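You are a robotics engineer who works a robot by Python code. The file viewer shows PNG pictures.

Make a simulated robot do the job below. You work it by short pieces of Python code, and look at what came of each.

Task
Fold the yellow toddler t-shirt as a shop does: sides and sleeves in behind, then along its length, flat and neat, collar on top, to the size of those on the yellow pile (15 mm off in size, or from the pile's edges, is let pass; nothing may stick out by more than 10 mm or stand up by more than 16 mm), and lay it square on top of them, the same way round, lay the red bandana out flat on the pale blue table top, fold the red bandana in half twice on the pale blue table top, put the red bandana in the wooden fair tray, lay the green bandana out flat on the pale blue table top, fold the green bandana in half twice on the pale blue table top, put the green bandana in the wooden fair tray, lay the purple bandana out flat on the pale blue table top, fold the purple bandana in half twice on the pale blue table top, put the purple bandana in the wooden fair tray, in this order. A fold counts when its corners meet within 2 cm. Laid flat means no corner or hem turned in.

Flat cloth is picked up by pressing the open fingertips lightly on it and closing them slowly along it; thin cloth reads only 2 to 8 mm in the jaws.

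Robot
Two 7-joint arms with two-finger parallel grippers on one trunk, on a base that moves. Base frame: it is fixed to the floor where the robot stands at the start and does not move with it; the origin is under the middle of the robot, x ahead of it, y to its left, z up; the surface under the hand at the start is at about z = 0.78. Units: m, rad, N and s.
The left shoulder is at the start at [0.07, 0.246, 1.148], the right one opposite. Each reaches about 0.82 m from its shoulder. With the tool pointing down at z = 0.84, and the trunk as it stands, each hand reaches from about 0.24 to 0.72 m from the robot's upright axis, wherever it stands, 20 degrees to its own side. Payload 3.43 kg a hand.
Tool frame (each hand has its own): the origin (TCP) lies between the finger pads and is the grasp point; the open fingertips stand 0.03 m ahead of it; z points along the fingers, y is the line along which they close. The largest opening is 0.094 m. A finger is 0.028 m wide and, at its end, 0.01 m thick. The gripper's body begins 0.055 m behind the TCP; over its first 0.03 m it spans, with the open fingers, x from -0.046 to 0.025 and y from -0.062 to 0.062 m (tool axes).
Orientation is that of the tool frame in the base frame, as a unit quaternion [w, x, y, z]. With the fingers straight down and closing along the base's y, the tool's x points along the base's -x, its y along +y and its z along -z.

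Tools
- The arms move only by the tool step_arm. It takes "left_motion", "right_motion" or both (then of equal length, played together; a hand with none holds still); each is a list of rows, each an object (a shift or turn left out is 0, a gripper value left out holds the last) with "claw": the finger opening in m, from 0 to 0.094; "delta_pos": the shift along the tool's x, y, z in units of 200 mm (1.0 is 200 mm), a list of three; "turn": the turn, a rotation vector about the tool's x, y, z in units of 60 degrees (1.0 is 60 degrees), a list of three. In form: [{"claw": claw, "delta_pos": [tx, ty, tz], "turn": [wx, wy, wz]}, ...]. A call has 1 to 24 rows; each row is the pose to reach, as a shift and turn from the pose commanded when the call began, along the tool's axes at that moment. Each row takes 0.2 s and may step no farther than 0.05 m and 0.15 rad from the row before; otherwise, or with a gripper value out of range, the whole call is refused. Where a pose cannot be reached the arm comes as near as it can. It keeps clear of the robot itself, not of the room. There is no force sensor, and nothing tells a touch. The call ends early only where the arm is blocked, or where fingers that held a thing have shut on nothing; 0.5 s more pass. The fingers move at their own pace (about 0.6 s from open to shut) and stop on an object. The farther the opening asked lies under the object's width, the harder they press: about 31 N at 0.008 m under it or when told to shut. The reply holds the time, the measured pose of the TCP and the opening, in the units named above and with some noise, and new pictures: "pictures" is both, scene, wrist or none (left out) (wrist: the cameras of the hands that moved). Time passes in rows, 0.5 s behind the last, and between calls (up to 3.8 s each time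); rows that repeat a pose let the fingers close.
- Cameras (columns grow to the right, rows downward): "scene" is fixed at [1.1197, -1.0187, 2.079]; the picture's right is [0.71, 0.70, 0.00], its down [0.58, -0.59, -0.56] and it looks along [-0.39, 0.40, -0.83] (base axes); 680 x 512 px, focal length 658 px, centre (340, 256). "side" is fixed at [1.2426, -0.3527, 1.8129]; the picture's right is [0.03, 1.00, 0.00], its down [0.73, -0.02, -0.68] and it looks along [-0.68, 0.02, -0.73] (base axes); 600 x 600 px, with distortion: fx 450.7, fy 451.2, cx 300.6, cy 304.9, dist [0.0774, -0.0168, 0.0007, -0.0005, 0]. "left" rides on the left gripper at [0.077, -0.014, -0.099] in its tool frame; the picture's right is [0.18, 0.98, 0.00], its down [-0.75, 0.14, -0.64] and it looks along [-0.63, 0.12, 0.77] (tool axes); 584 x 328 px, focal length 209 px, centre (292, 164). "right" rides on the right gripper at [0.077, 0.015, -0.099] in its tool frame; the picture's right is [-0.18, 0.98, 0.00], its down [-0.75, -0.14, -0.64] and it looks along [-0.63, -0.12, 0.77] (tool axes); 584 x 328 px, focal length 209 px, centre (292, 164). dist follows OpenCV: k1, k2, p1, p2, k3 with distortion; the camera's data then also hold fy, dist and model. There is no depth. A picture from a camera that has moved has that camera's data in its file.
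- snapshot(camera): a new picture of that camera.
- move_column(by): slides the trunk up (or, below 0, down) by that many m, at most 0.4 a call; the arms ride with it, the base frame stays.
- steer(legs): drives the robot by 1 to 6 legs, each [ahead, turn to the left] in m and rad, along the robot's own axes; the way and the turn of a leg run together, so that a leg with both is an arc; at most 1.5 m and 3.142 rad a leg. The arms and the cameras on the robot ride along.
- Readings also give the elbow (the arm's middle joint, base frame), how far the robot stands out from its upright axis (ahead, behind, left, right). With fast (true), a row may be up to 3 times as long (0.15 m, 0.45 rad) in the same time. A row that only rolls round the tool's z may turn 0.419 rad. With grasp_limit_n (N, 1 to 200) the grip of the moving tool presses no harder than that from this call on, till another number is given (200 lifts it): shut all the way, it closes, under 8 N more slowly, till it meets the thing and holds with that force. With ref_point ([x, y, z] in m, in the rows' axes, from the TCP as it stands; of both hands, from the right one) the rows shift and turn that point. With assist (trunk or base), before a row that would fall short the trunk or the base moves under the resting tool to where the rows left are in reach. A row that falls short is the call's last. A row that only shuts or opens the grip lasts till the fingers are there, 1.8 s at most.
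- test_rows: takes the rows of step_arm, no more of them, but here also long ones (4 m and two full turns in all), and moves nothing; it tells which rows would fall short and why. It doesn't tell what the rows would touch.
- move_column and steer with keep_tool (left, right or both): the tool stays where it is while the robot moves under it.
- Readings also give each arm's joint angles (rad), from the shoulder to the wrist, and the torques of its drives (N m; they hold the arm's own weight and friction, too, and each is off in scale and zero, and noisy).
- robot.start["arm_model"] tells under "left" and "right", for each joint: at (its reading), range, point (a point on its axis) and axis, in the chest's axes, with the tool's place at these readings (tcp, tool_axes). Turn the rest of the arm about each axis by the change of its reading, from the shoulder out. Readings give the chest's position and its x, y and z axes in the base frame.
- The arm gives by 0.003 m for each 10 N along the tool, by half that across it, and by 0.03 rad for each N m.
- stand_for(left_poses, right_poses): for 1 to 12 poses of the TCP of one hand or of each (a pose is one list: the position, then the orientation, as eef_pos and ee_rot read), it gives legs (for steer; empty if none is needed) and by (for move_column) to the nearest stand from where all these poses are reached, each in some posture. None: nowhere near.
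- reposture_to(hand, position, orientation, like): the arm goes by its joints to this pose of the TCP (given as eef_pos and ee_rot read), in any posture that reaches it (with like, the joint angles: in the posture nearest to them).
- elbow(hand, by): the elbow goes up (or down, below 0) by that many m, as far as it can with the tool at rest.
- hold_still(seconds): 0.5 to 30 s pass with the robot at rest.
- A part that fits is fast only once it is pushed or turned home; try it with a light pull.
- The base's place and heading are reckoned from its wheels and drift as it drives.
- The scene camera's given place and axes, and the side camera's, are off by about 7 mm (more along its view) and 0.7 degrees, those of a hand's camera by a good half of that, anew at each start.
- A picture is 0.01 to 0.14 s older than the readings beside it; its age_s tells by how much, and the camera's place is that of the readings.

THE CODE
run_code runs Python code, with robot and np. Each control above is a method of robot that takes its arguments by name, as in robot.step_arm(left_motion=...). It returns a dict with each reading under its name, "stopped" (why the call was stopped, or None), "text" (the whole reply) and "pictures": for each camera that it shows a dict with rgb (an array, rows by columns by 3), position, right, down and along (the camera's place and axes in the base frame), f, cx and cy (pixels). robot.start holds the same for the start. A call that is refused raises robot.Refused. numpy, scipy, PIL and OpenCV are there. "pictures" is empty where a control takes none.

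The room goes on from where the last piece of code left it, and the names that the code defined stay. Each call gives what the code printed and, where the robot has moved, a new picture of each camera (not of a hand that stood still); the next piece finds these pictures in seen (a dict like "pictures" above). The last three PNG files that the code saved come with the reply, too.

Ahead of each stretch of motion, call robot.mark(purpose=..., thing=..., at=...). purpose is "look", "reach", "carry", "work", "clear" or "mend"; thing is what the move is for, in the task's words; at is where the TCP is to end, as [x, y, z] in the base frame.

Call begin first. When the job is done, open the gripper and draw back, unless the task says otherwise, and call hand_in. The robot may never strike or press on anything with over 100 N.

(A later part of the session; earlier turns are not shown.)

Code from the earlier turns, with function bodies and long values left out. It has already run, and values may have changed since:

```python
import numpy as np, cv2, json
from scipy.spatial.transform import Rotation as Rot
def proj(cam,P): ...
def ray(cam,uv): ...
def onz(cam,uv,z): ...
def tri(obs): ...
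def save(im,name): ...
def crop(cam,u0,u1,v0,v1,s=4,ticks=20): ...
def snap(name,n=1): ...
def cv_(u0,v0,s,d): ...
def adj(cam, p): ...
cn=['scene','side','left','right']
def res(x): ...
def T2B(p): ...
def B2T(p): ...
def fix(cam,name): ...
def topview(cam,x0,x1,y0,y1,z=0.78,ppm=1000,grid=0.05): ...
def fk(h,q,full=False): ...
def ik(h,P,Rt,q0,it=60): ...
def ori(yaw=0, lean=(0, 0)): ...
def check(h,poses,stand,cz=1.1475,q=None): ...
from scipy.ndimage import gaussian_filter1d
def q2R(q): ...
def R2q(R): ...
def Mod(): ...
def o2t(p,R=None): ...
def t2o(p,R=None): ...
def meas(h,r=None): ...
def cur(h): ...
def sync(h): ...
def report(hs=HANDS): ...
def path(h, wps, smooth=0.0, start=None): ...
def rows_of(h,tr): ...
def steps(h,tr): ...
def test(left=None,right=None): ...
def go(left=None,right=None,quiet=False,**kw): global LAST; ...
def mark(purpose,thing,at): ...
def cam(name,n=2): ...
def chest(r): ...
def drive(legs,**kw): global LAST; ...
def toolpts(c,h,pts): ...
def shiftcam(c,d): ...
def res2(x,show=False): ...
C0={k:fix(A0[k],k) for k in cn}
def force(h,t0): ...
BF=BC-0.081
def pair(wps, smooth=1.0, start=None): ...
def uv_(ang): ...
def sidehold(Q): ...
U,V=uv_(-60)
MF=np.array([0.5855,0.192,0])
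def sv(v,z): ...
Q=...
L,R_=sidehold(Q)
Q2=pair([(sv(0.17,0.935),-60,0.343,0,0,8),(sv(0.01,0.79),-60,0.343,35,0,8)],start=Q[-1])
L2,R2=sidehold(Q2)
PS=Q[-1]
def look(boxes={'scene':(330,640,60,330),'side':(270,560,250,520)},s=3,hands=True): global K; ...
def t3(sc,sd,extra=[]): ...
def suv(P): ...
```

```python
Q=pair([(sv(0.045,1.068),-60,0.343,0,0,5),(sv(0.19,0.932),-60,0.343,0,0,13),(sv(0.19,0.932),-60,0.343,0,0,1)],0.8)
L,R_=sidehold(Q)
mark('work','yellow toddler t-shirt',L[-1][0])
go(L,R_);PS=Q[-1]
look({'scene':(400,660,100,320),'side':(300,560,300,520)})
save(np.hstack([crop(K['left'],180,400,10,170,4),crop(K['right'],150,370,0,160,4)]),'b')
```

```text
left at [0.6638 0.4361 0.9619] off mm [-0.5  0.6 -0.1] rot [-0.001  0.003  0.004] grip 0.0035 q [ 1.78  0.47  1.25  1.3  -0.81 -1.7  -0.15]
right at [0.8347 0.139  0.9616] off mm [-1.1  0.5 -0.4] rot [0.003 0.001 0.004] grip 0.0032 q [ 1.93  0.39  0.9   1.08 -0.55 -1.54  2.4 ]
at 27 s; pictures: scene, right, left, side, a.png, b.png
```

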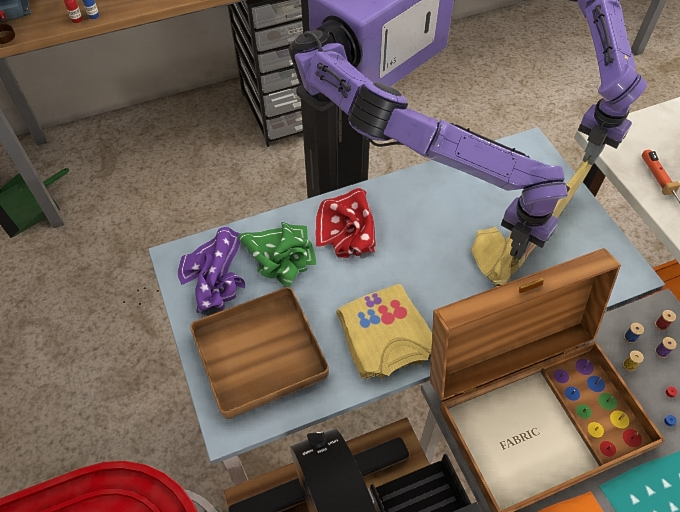

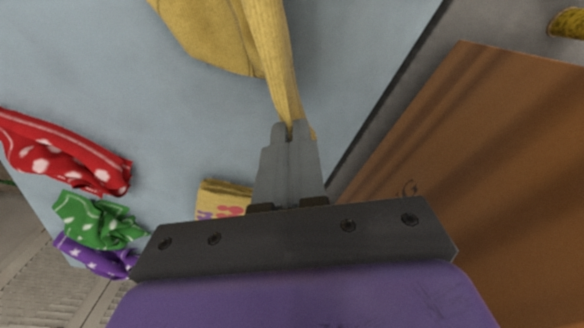

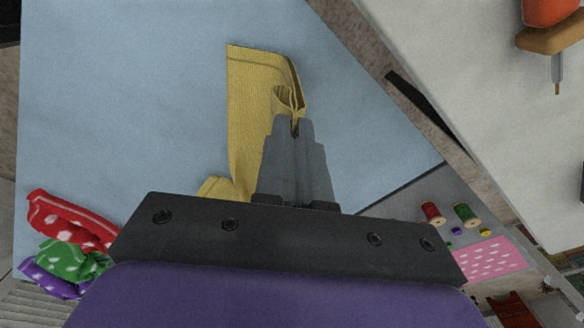

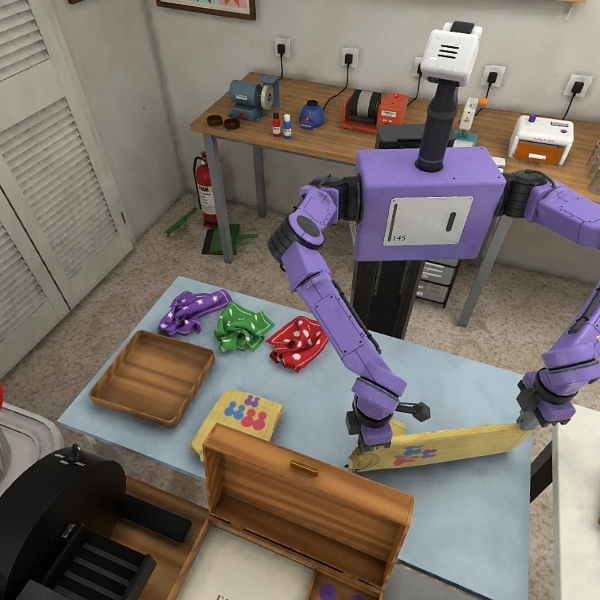

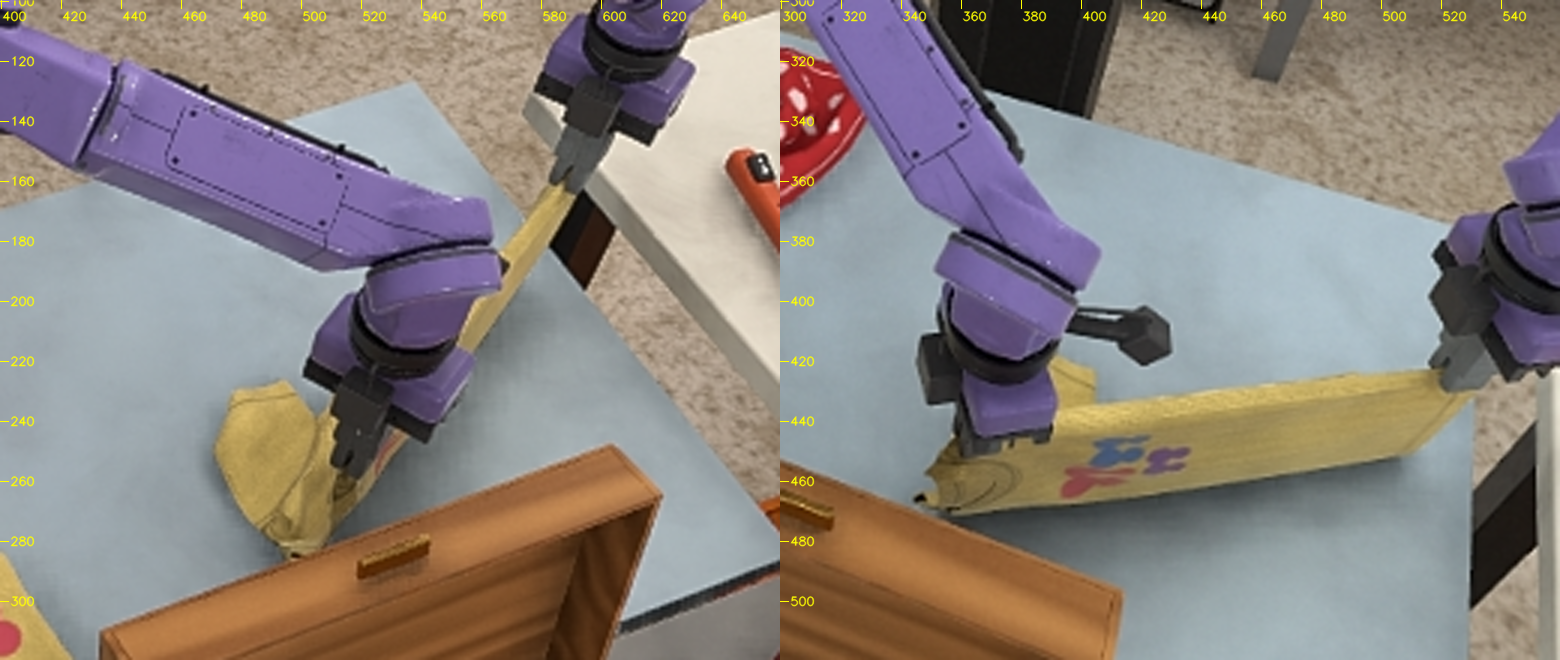

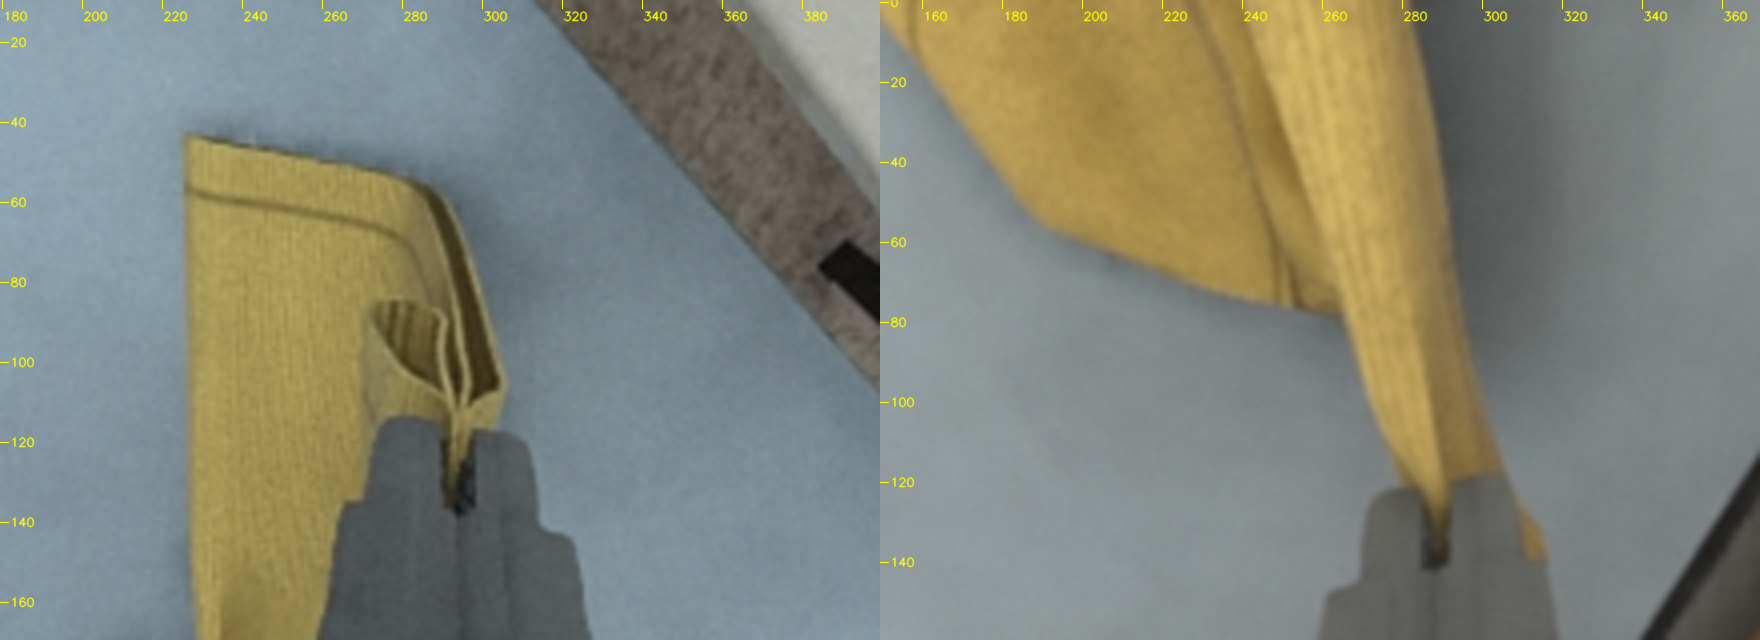

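```python
def inframe(c,o,ang):
    M=Rot.from_euler('z',-ang,degrees=True).as_matrix();c=dict(c);c['position']=M@(c['position']-np.array([o[0],o[1],0]))
    for k in('right','down','along'):c[k]=M@c[k]
    return c
def stripviews(ks,z=0.784,u=(-0.22,0.24),v=(-0.04,0.24),ppm=2000):
    return np.hstack([topview(inframe(K[k],MF,-60),*u,*v,z,ppm,0.02) for k in ks])
save(stripviews(['scene','left','right']),'a')
```

```text
at 27 s; pictures: a.png
```

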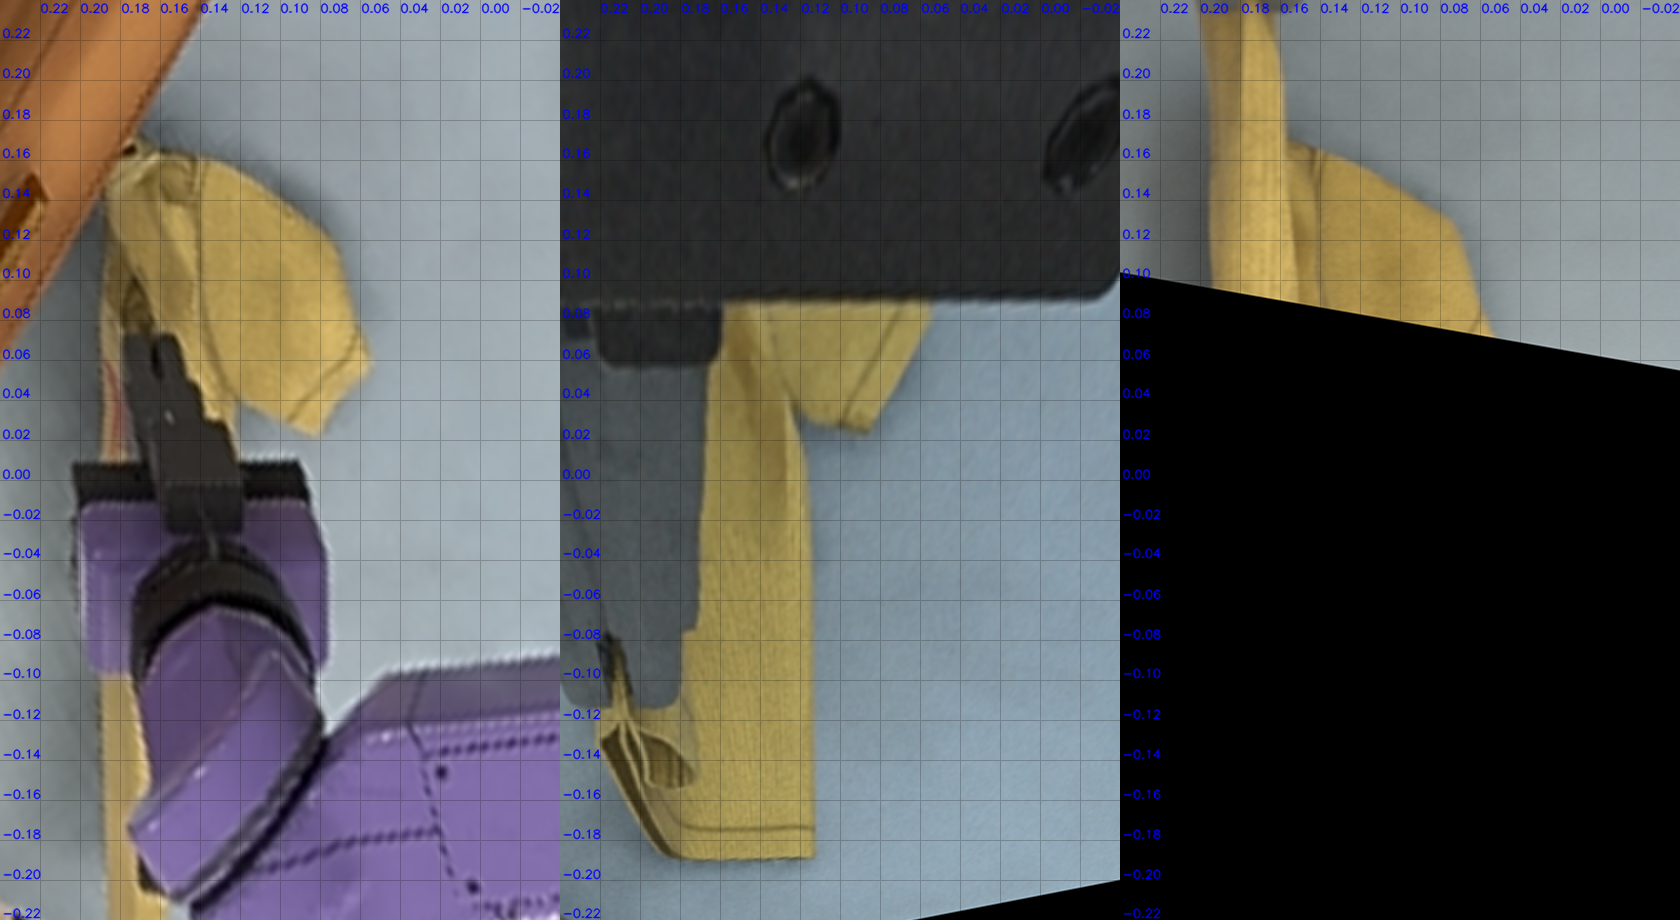

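```python
K={k:cam(k,5) for k in cn}
save(np.hstack([crop(K['scene'],460,550,210,300,9,10),crop(K['left'],190,280,130,220,9,10)]),'a')
```

```text
at 27 s; pictures: a.png
```

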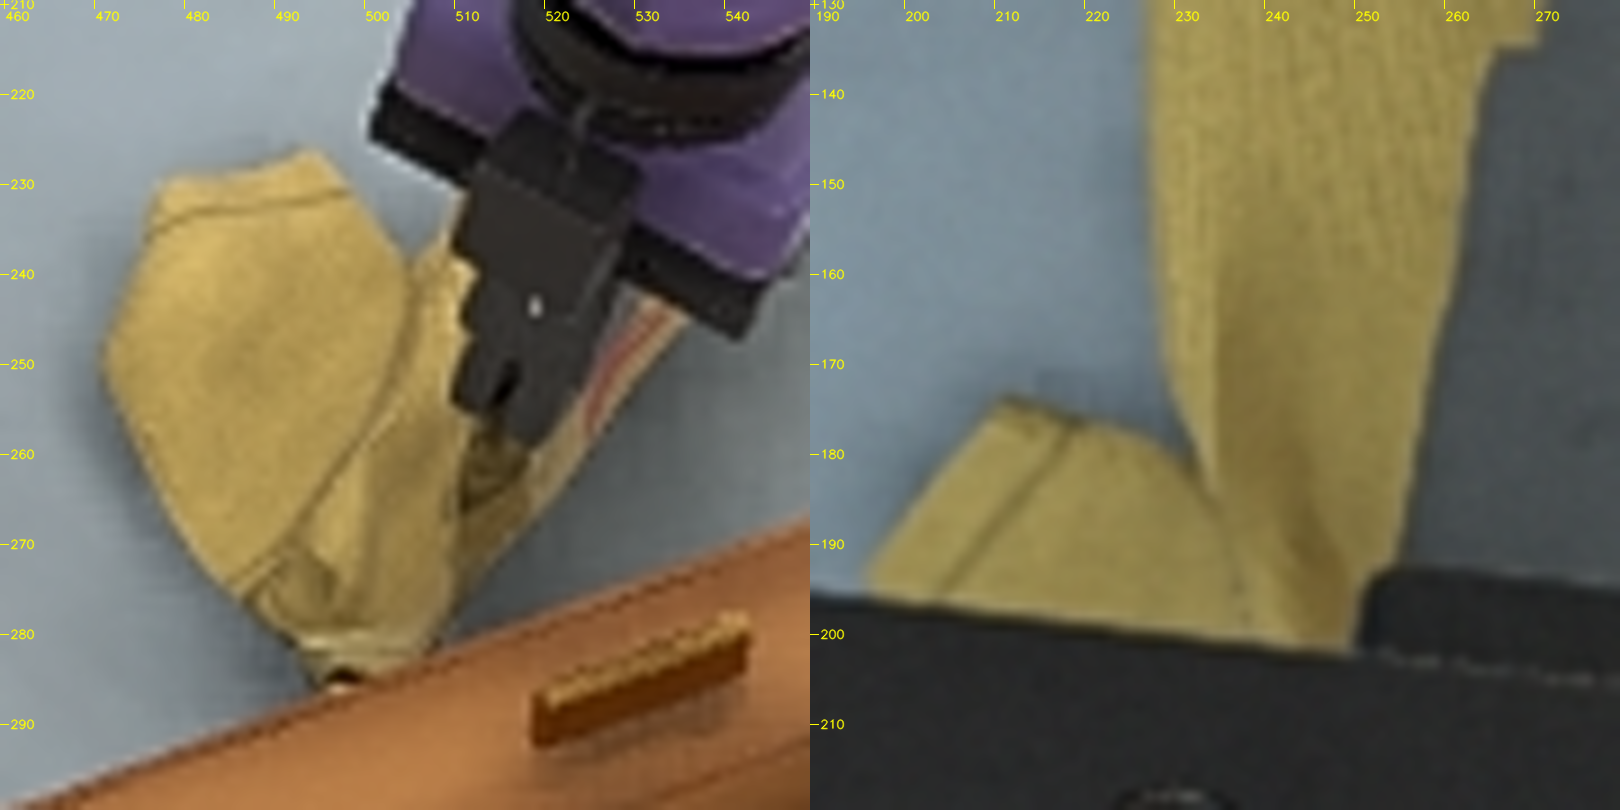

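```python
Q=pair([(sv(0.163,0.920),-60,0.343,10,0,3),(sv(0.075,0.830),-60,0.343,35,0,10),(sv(0.037,0.796),-60,0.343,35,0,7),(sv(0.037,0.796),-60,0.343,35,0,1)],0.8)
L,R_=sidehold(Q)
mark('work','yellow toddler t-shirt',L[-1][0])
go(L,R_);PS=Q[-1]
K={k:cam(k,3) for k in cn}
save(stripviews(['scene','side','left'],z=0.792),'a')
save(np.hstack([crop(K['left'],240,460,30,190,4),crop(K['right'],240,460,0,160,4)]),'b')
```

```text
left at [0.5165 0.3508 0.8208] off mm [-0.4  0.4  0.2] rot [-0.     0.005  0.006] grip 0.0035 q [ 1.63  0.62  0.94  2.22 -2.09 -1.54  0.92]
right at [0.6874 0.0542 0.8206] off mm [-1.   0.8  0. ] rot [0.001 0.006 0.002] grip 0.0032 q [ 0.71  1.17  1.92  2.21 -2.3  -1.24  3.01]
at 32 s; pictures: scene, right, left, side, a.png, b.png
```

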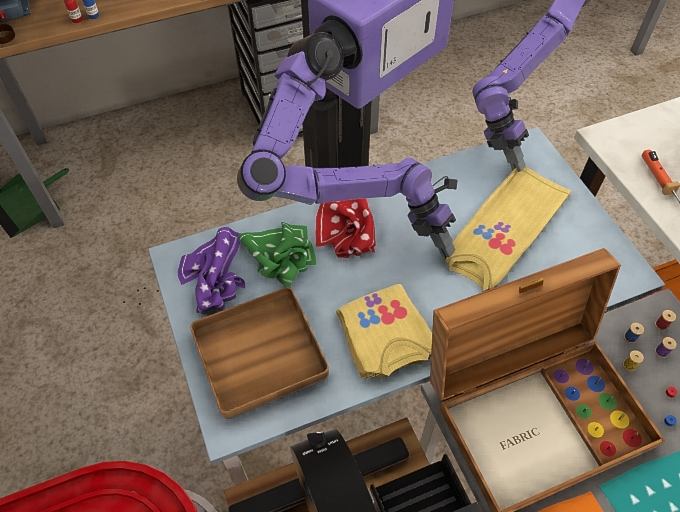

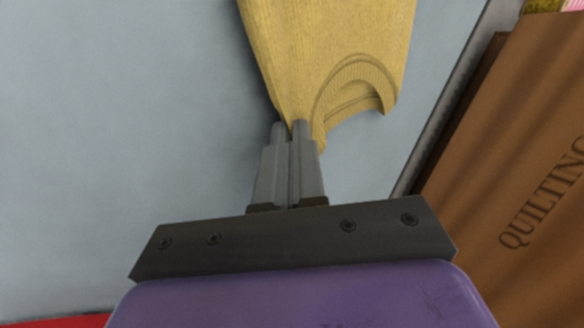

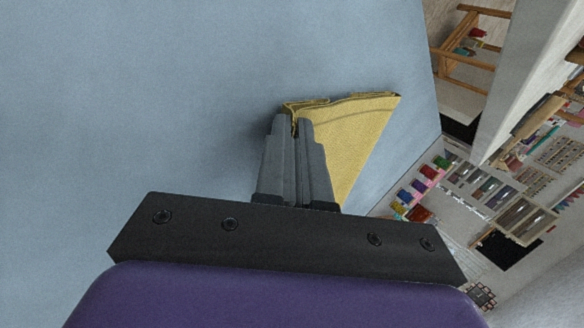

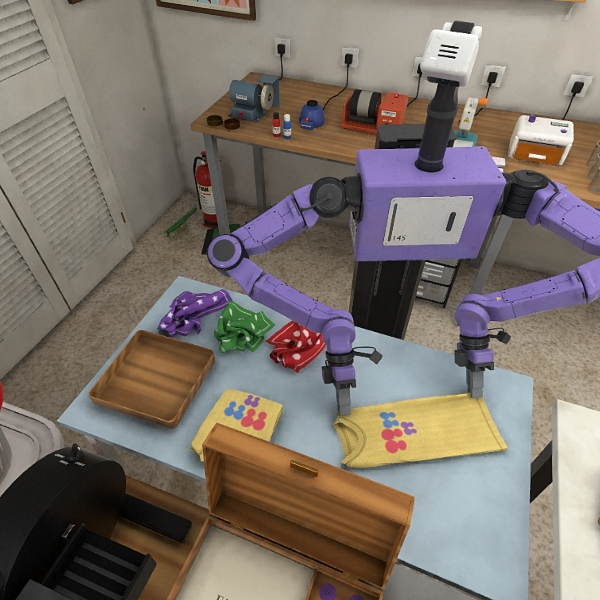

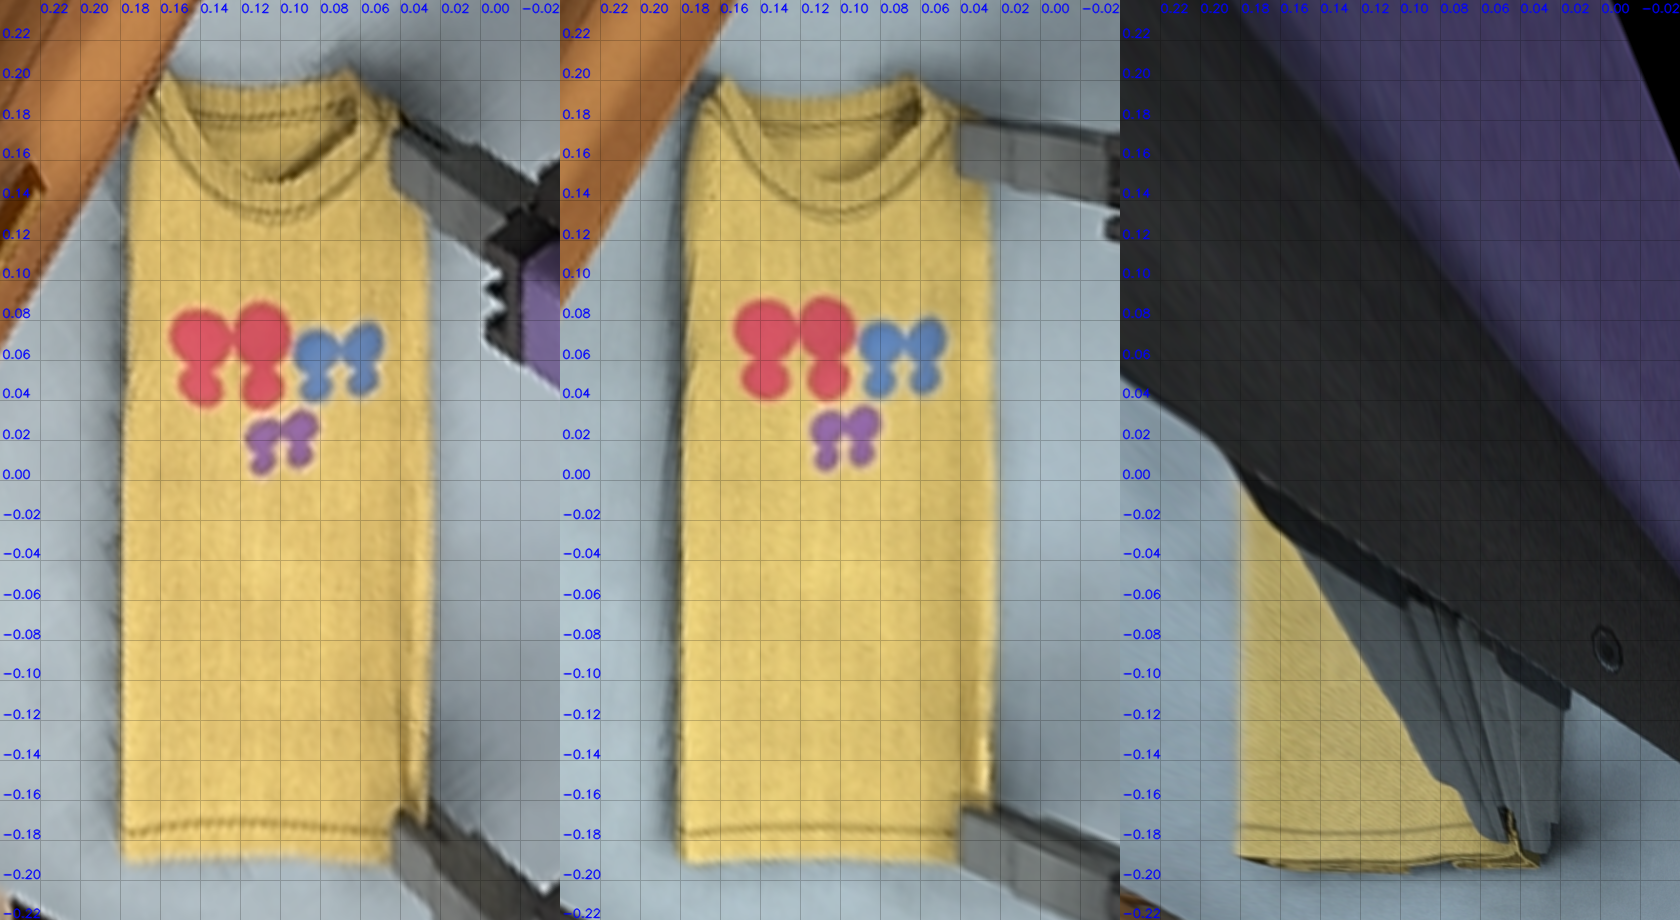

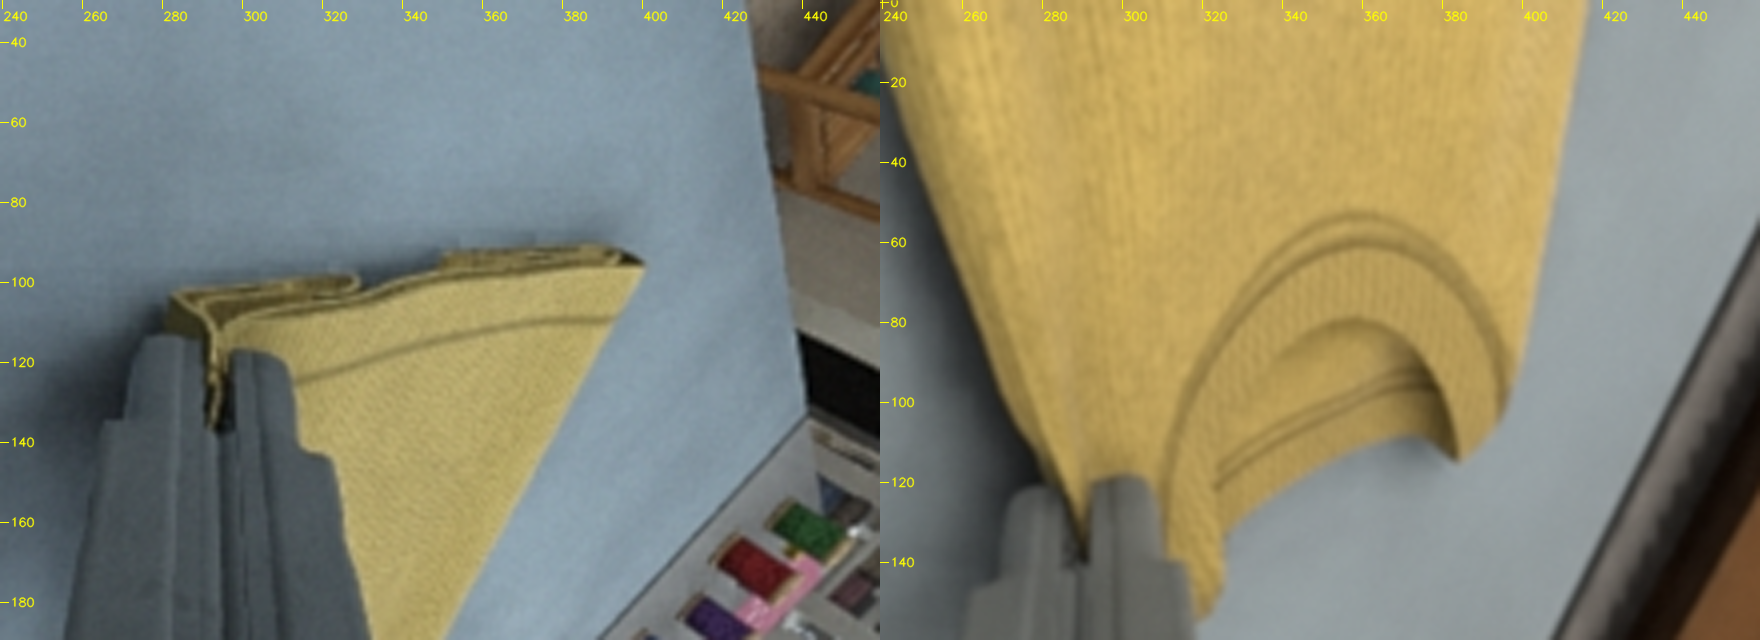

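```python
def dots(c,box=None):
    im=c['rgb'].astype(np.float32);r,g,b=im[...,0],im[...,1],im[...,2]
    return im
def untop(k,X,Y,z,u=(-0.22,0.24),v=(-0.04,0.24),ppm=2000):
    P=MF+U*(u[1]-Y/ppm)+V*(v[1]-X/ppm)+[0,0,z];return proj(K[k],P)
for n,a,b in [('r1',(200,338),(766,328)),('r2',(262,334),(824,327)),('r1s',(201,389),(765,380)),('r2s',(263,390),(829,378)),('b1',(316,352),(881,343)),('b2',(364,344),(927,340)),('b2s',(363,381),(925,379)),('p1',(263,434),(828,428)),('p2',(300,426),(863,423)),('p1s',(263,463),(826,458)),('p2s',(300,455),(863,455)),('colF',(272,212),(835,211)),('colL',(166,68),(725,73)),('colR',(348,68),(910,72)),('hemL',(122,862),(679,863))]:
    print(n,suv(t3(untop('scene',*a,0.792),untop('side',b[0]-560,b[1],0.792))))
```

```text
r1 [0.0793 0.1421 0.8034]
r2 [0.0782 0.1108 0.7987]
r1s [0.0529 0.1415 0.8015]
r2s [0.0549 0.1114 0.8049]
b1 [0.0714 0.0844 0.8019]
b2 [0.0715 0.0591 0.7968]
b2s [0.0514 0.0591 0.7947]
p1 [0.0288 0.1099 0.7998]
p2 [0.03   0.0908 0.7962]
p1s [0.013  0.1097 0.7978]
p2s [0.0135 0.0899 0.7938]
colF [0.1353 0.1041 0.7944]
colL [0.2029 0.1559 0.7875]
colR [0.2041 0.0647 0.7899]
hemL [-0.1935  0.1789  0.7889]
at 32 s; pictures: none, as the robot has not moved
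```

```python
from scipy.ndimage import gaussian_filter
def feat(im):
    f=im.astype(np.float32)+5;s=f.sum(-1,keepdims=True)
    g=np.concatenate([f/s*6,np.log(s)*0.6],-1)
    return g-gaussian_filter(g,(12,12,0))
def sweep(c1,c2,u,v,zs,ppm=1000,sig=5):
    cost=[]
    for z in zs:
        a=feat(topview(c1,*u,*v,z,ppm,0));b=feat(topview(c2,*u,*v,z,ppm,0))
        cost.append(gaussian_filter(((a-b)**2).sum(-1),sig))
    cost=np.array(cost);i=cost.argmin(0);conf=(cost.mean(0)-cost.min(0))/(cost.mean(0)+2e-3)
    return np.array(zs)[i],conf
def hmap(c1,c2,u,v,z0,zmax=0.045,step=0.0125,sc=4,thr=0.5):
    Z,cf=sweep(c1,c2,u,v,np.arange(z0-0.004,z0+zmax,0.001))
    im=topview(c1,*u,*v,float(np.median(Z[cf>thr])),1000*sc,0.02);st=int(step*1000)
    for r in range(st,Z.shape[0],st):
        for c in range(st,Z.shape[1],st):
            if cf[r,c]>thr:cv2.putText(im,'%d'%round((Z[r,c]-z0)*1e3),(c*sc-8,r*sc+5),0,0.5,(0,0,0),1,cv2.LINE_AA)
    return im
K['scene']=cam('scene',6);K['side']=cam('side',6)
a=hmap(inframe(K['scene'],MF,-60),inframe(K['side'],MF,-60),(-0.02,0.22),(0.0,0.2),0.778)
b=hmap(C0['scene'],C0['side'],(0.60,0.84),(0.12,0.32),0.778)
save(np.hstack([a,b]),'a')
```

```text
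at 32 s; pictures: a.png
```

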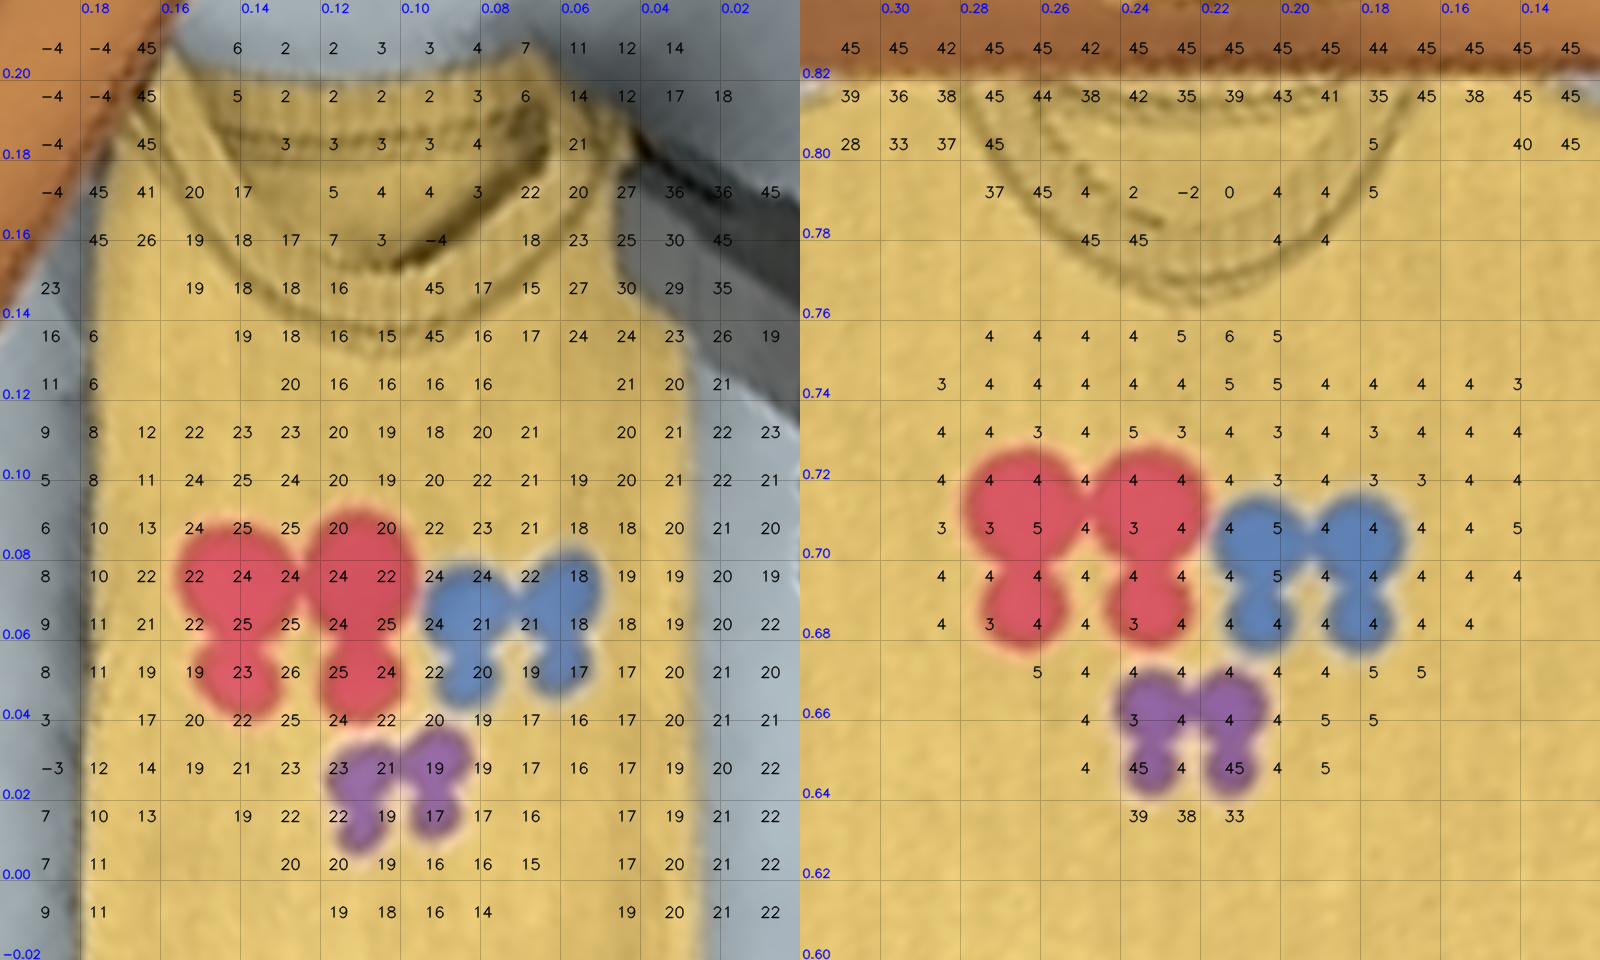

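```python
Q=pair([(sv(0.07,0.93),-60,0.343,5,0,5),(sv(-0.03,1.08),-60,0.343,0,0,6),(sv(-0.10,1.10),-60,0.343,0,0,3),(sv(-0.09,1.066),-60,0.343,0,0,3),(sv(0.02,1.060),-60,0.343,0,0,7)],0.8)
L,R_=sidehold(Q);test(L,R_)
mark('mend','yellow toddler t-shirt',L[-1][0])
go(L,R_);PS=Q[-1]
look({'scene':(390,600,90,280),'side':(310,560,280,470)},4)
```

```text
{'left': (24, [0.03, 0.105]), 'right': (24, [0.03, 0.105])}
every row is in reach
left at [0.5162 0.35   1.09  ] off mm [-0.8 -0.5  0. ] rot [ 0.005 -0.004  0.004] grip 0.0035 q [ 2.22  0.71  1.26  1.96 -0.51 -1.84  0.29]
right at [0.6879 0.0538 1.0897] off mm [-0.7  0.3 -0.3] rot [ 0.001 -0.003  0.001] grip 0.0032 q [ 2.49  0.82  0.85  1.88 -0.48 -1.73  2.78]
at 39 s; pictures: scene, right, left, side, a.png
```

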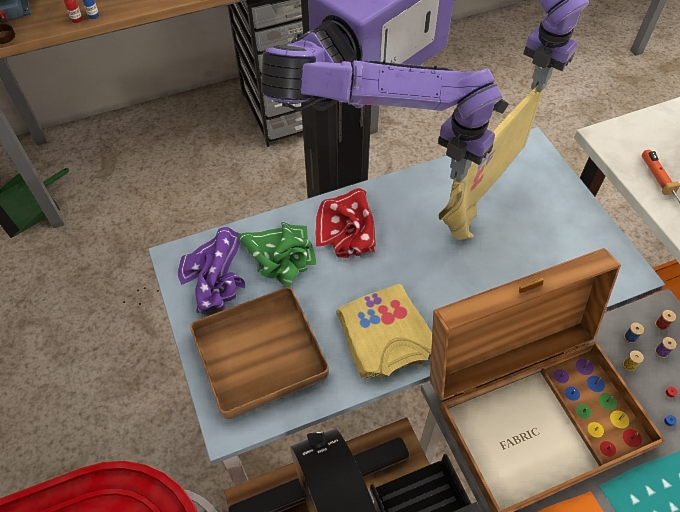

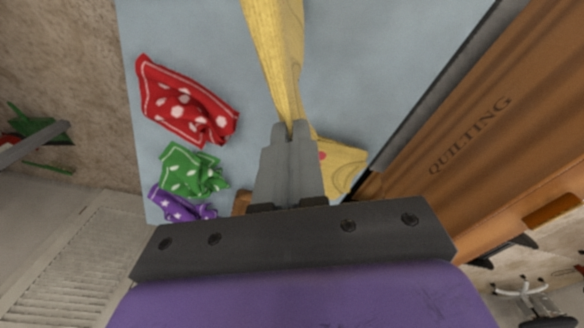

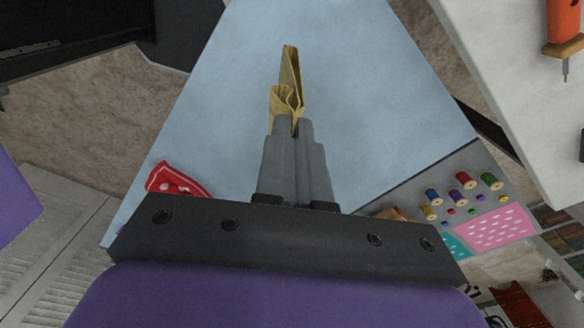

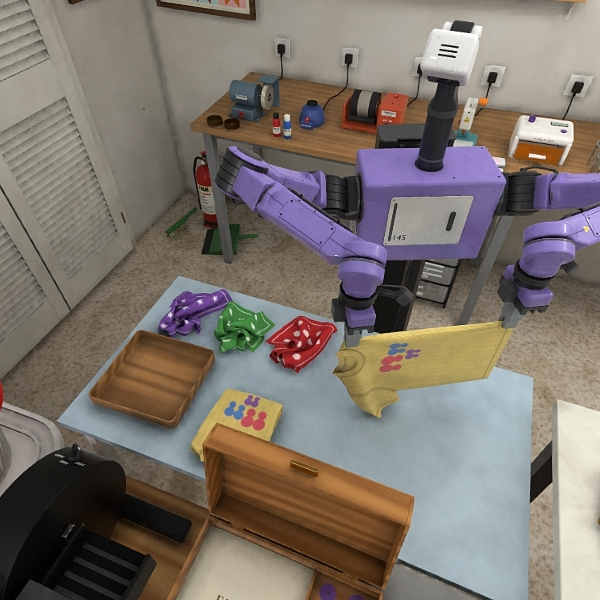

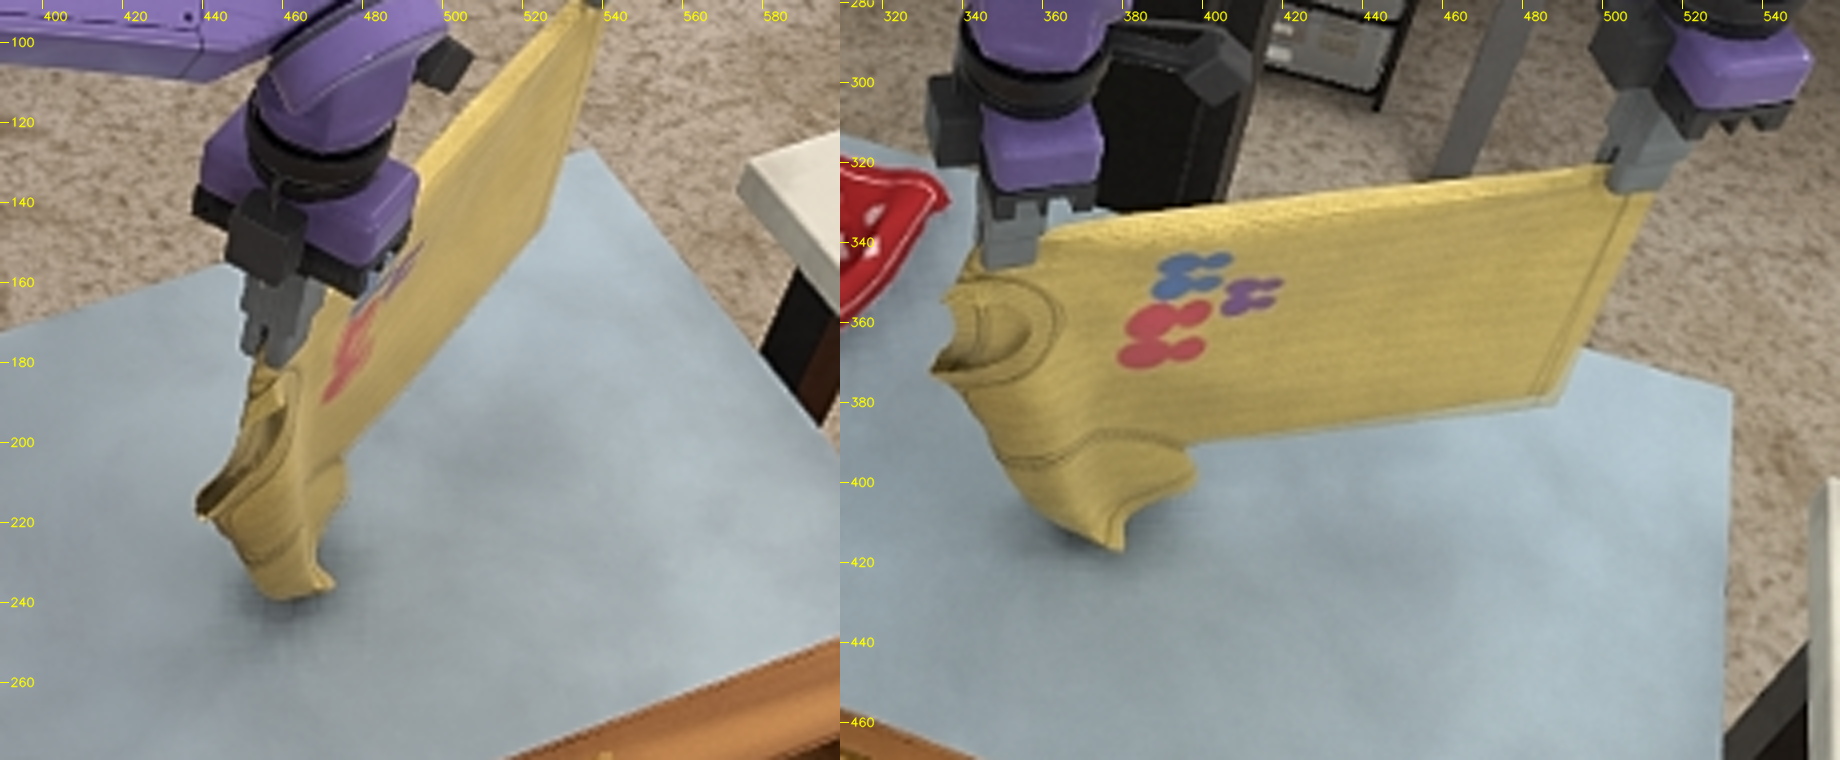

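```python
print('tip',suv(t3((473.2,236.2),(380.5,417.8))))
def servo(rows,start,tail=1.0,tau=0.09,dt=0.002):
    W=np.vstack([start,rows]);T=0.2*len(rows)+tail;ts=np.arange(0,T,dt)
    aim=np.stack([np.interp(np.floor(ts/0.1)*0.1+0.1,0.2*np.arange(len(W)),W[:,k]) for k in range(W.shape[1])],1)
    a=np.array(start,float);b=a.copy();out=[]
    for x_ in aim:a=a+(x_-a)*dt/tau;b=b+(a-b)*dt/tau;out.append(b)
    return ts,np.array(out)
def chain(rows,start,Ln=0.30,N=20,drag=2.0,mu=0.35,tau=0.09,zg=0.78):
    ts,H=servo(rows,start,0.6,tau);dt=ts[1];l=Ln/N
    X=np.stack([np.full(N+1,start[0]),start[1]-l*np.arange(N+1)],1);X[:,1]=np.maximum(X[:,1],zg);Vv=np.zeros_like(X);log=[];first=None
    for t,h in zip(ts,H):
        Vv[:,1]-=9.81*dt;Vv-=Vv*np.minimum(drag*np.linalg.norm(Vv,axis=1,keepdims=True)*dt+0.5*dt,1)
        Y=X+Vv*dt;Y[0]=h
        for it in range(2):
            d=Y[1:]-Y[:-1];n=np.linalg.norm(d,axis=1);e=d/n[:,None];w=np.ones(N+1);w[0]=0
            A=np.diag(w[:-1]+w[1:]);o=-(e[1:]*e[:-1]).sum(1);A+=np.diag(o,1)+np.diag(o,-1)
            lam=np.linalg.solve(A,n-l);Y[:-1]+=(w[:-1]*lam)[:,None]*e;Y[1:]-=(w[1:]*lam)[:,None]*e
        pen=np.maximum(zg-Y[:,1],0);Y[:,1]+=pen;dx=Y[:,0]-X[:,0];Y[:,0]-=np.sign(dx)*np.minimum(np.abs(dx),mu*pen)
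        Vv=(Y-X)/dt;X=Y
        ang=np.degrees(np.arctan2(X[-1,0]-X[-5,0],X[-5,1]-X[-1,1]))
        if first is None and pen[-1]>0 and t>0.45:first=(round(t,2),round(ang),np.round(X[-1,0],3),np.round(h,3))
        log.append((t,ang,X[-1,0],X[-1,1]))
    return first,np.array(log)
for name,rows in dict(
 a=[(0,1.10),(-.04,1.125),(-.10,1.125),(-.10,1.125),(-.10,1.125),(0.0,1.08),(0.09,1.02),(0.145,0.965),(0.17,0.935)],
 b=[(0.02,1.10),(-.03,1.12),(-.10,1.12),(0.0,1.075),(0.09,1.015),(0.145,0.965),(0.17,0.935)],
 c=[(0.02,1.10),(-.04,1.12),(-.10,1.12),(-0.06,1.10),(0.04,1.04),(0.12,0.985),(0.17,0.935)],
 d=[(0.0,1.10),(-.05,1.115),(-.10,1.115),(-0.09,1.11),(0.01,1.05),(0.10,1.0),(0.15,0.955),(0.17,0.935)],
 e=[(0.02,1.10),(-.03,1.11),(-.10,1.11),(-0.01,1.06),(0.08,1.01),(0.14,0.965),(0.17,0.935)]).items():
    for dr,tau in((0.5,0.09),(6,0.09),(2,0.05)):
        f,lg=chain(np.array(rows),[0.02,1.081],drag=dr,tau=tau);print(name,dr,tau,f,'end tip',round(lg[-1,2],3))
```

```text
tip [0.0771 0.0537 0.779 ]
a 0.5 0.09 (np.float64(1.35), -27, np.float64(-0.054), array([0.01 , 1.069])) end tip 0.047
a 6 0.09 (np.float64(1.37), -26, np.float64(-0.073), array([0.02 , 1.064])) end tip 0.002
a 2 0.05 (np.float64(1.29), -26, np.float64(-0.063), array([0.019, 1.066])) end tip 0.036
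b 0.5 0.09 (np.float64(1.06), -47, np.float64(-0.09), array([0.059, 1.034])) end tip 0.073
b 6 0.09 (np.float64(1.04), -45, np.float64(-0.092), array([0.053, 1.038])) end tip 0.008
b 2 0.05 (np.float64(1.03), -60, np.float64(-0.078), array([0.079, 1.021])) end tip 0.049
c 0.5 0.09 (np.float64(1.1), -32, np.float64(-0.106), array([0.028, 1.046])) end tip 0.074
c 6 0.09 (np.float64(1.09), -31, np.float64(-0.107), array([0.024, 1.049])) end tip 0.001
c 2 0.05 (np.float64(1.05), -32, np.float64(-0.104), array([0.042, 1.038])) end tip 0.047
d 0.5 0.09 (np.float64(1.11), -31, np.float64(-0.113), array([0.006, 1.053])) end tip 0.064
d 6 0.09 (np.float64(1.11), -29, np.float64(-0.116), array([0.006, 1.053])) end tip 0.0
d 2 0.05 (np.float64(1.07), -30, np.float64(-0.114), array([0.02 , 1.045])) end tip 0.045
e 0.5 0.09 (np.float64(1.04), -49, np.float64(-0.111), array([0.042, 1.031])) end tip 0.058
e 6 0.09 (np.float64(1.01), -47, np.float64(-0.112), array([0.03 , 1.038])) end tip -0.0
e 2 0.05 (np.float64(1.01), -62, np.float64(-0.095), array([0.063, 1.019])) end tip 0.039
at 39 s; pictures: none, as the robot has not moved
```

```python
rows=[(0.02,1.10),(-.04,1.11),(-.11,1.11),(-0.025,1.06),(0.03,1.025),(0.06,1.01),(0.08,1.0),(0.10,0.988),(0.12,0.975),(0.14,0.961),(0.16,0.947),(0.175,0.936),(0.187,0.932),(0.187,0.932)]
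for dr,tau in((0.5,0.09),(6,0.09),(2,0.05),(2,0.13)):
    f,lg=chain(np.array(rows),[0.02,1.081],drag=dr,tau=tau);print(dr,tau,f,'end tip',round(lg[-1,2],3),'tip x',np.round(lg[500::100,2],3))
Q=np.array([[*sv(v,z),-60,0.343,0,0] for v,z in rows]);L,R_=sidehold(Q);test(L,R_)
```

```text
0.5 0.09 (np.float64(1.04), -46, np.float64(-0.129), array([0.004, 1.042])) end tip 0.046 tip x [-0.155 -0.03   0.039  0.04   0.041  0.041  0.04   0.04   0.04   0.043
  0.046  0.046  0.046]
6 0.09 (np.float64(1.01), -46, np.float64(-0.127), array([-0.003,  1.046])) end tip -0.014 tip x [-0.13  -0.06  -0.021 -0.019 -0.019 -0.019 -0.019 -0.019 -0.019 -0.018
 -0.015 -0.014 -0.014]
2 0.05 (np.float64(1.01), -60, np.float64(-0.114), array([0.019, 1.032])) end tip 0.024 tip x [-0.123 -0.01   0.022  0.022  0.022  0.023  0.024  0.024  0.024  0.024
  0.024  0.024  0.024]
2 0.13 (np.float64(1.04), -36, np.float64(-0.126), array([-0.012,  1.054])) end tip -0.001 tip x [-0.139 -0.067 -0.006 -0.001 -0.001 -0.001 -0.001 -0.001 -0.001 -0.001
 -0.001 -0.001 -0.001]
{'left': (14, [0.099, 0.0]), 'right': (14, [0.099, 0.0])}
every row is in reach
at 39 s; pictures: scene, side
```

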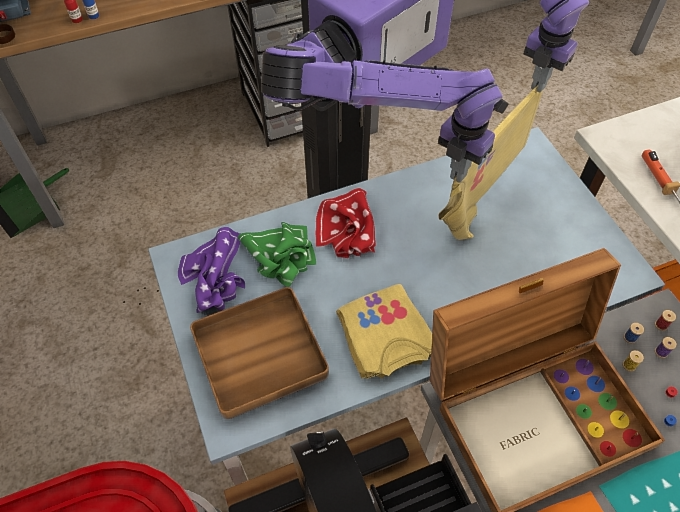

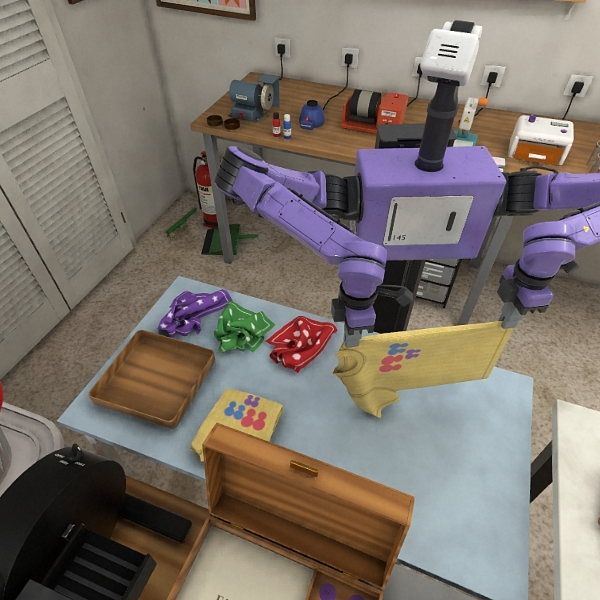

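```python
rows=[(0.02,1.10),(-.04,1.11),(-.11,1.11),(-0.03,1.06),(0.02,1.025),(0.05,1.01),(0.075,1.0),(0.10,0.988),(0.12,0.975),(0.14,0.961),(0.16,0.947),(0.175,0.936),(0.19,0.932),(0.19,0.932)]
Q=np.array([[*sv(v,z),-60,0.341,0,0] for v,z in rows]);L,R_=sidehold(Q)
mark('mend','yellow toddler t-shirt',L[-1][0])
go(L,R_,fast=True);PS=Q[-1]
K={k:cam(k,4) for k in cn}
save(stripviews(['scene','left','right']),'a')
save(np.hstack([crop(K['scene'],450,550,200,300,8,10),crop(K['left'],180,280,120,220,8,10)]),'b')
```

```text
left at [0.6643 0.4354 0.9623] off mm [-0.5  0.8  0.3] rot [0.    0.    0.003] grip 0.0035 q [ 1.81  0.46  1.22  1.3  -0.79 -1.68 -0.16]
right at [0.8347 0.1401 0.9615] off mm [-0.6  0.7 -0.5] rot [-0.001  0.003  0.001] grip 0.0032 q [ 1.92  0.39  0.9   1.08 -0.56 -1.55  2.4 ]
at 43 s; pictures: scene, right, left, side, a.png, b.png
```

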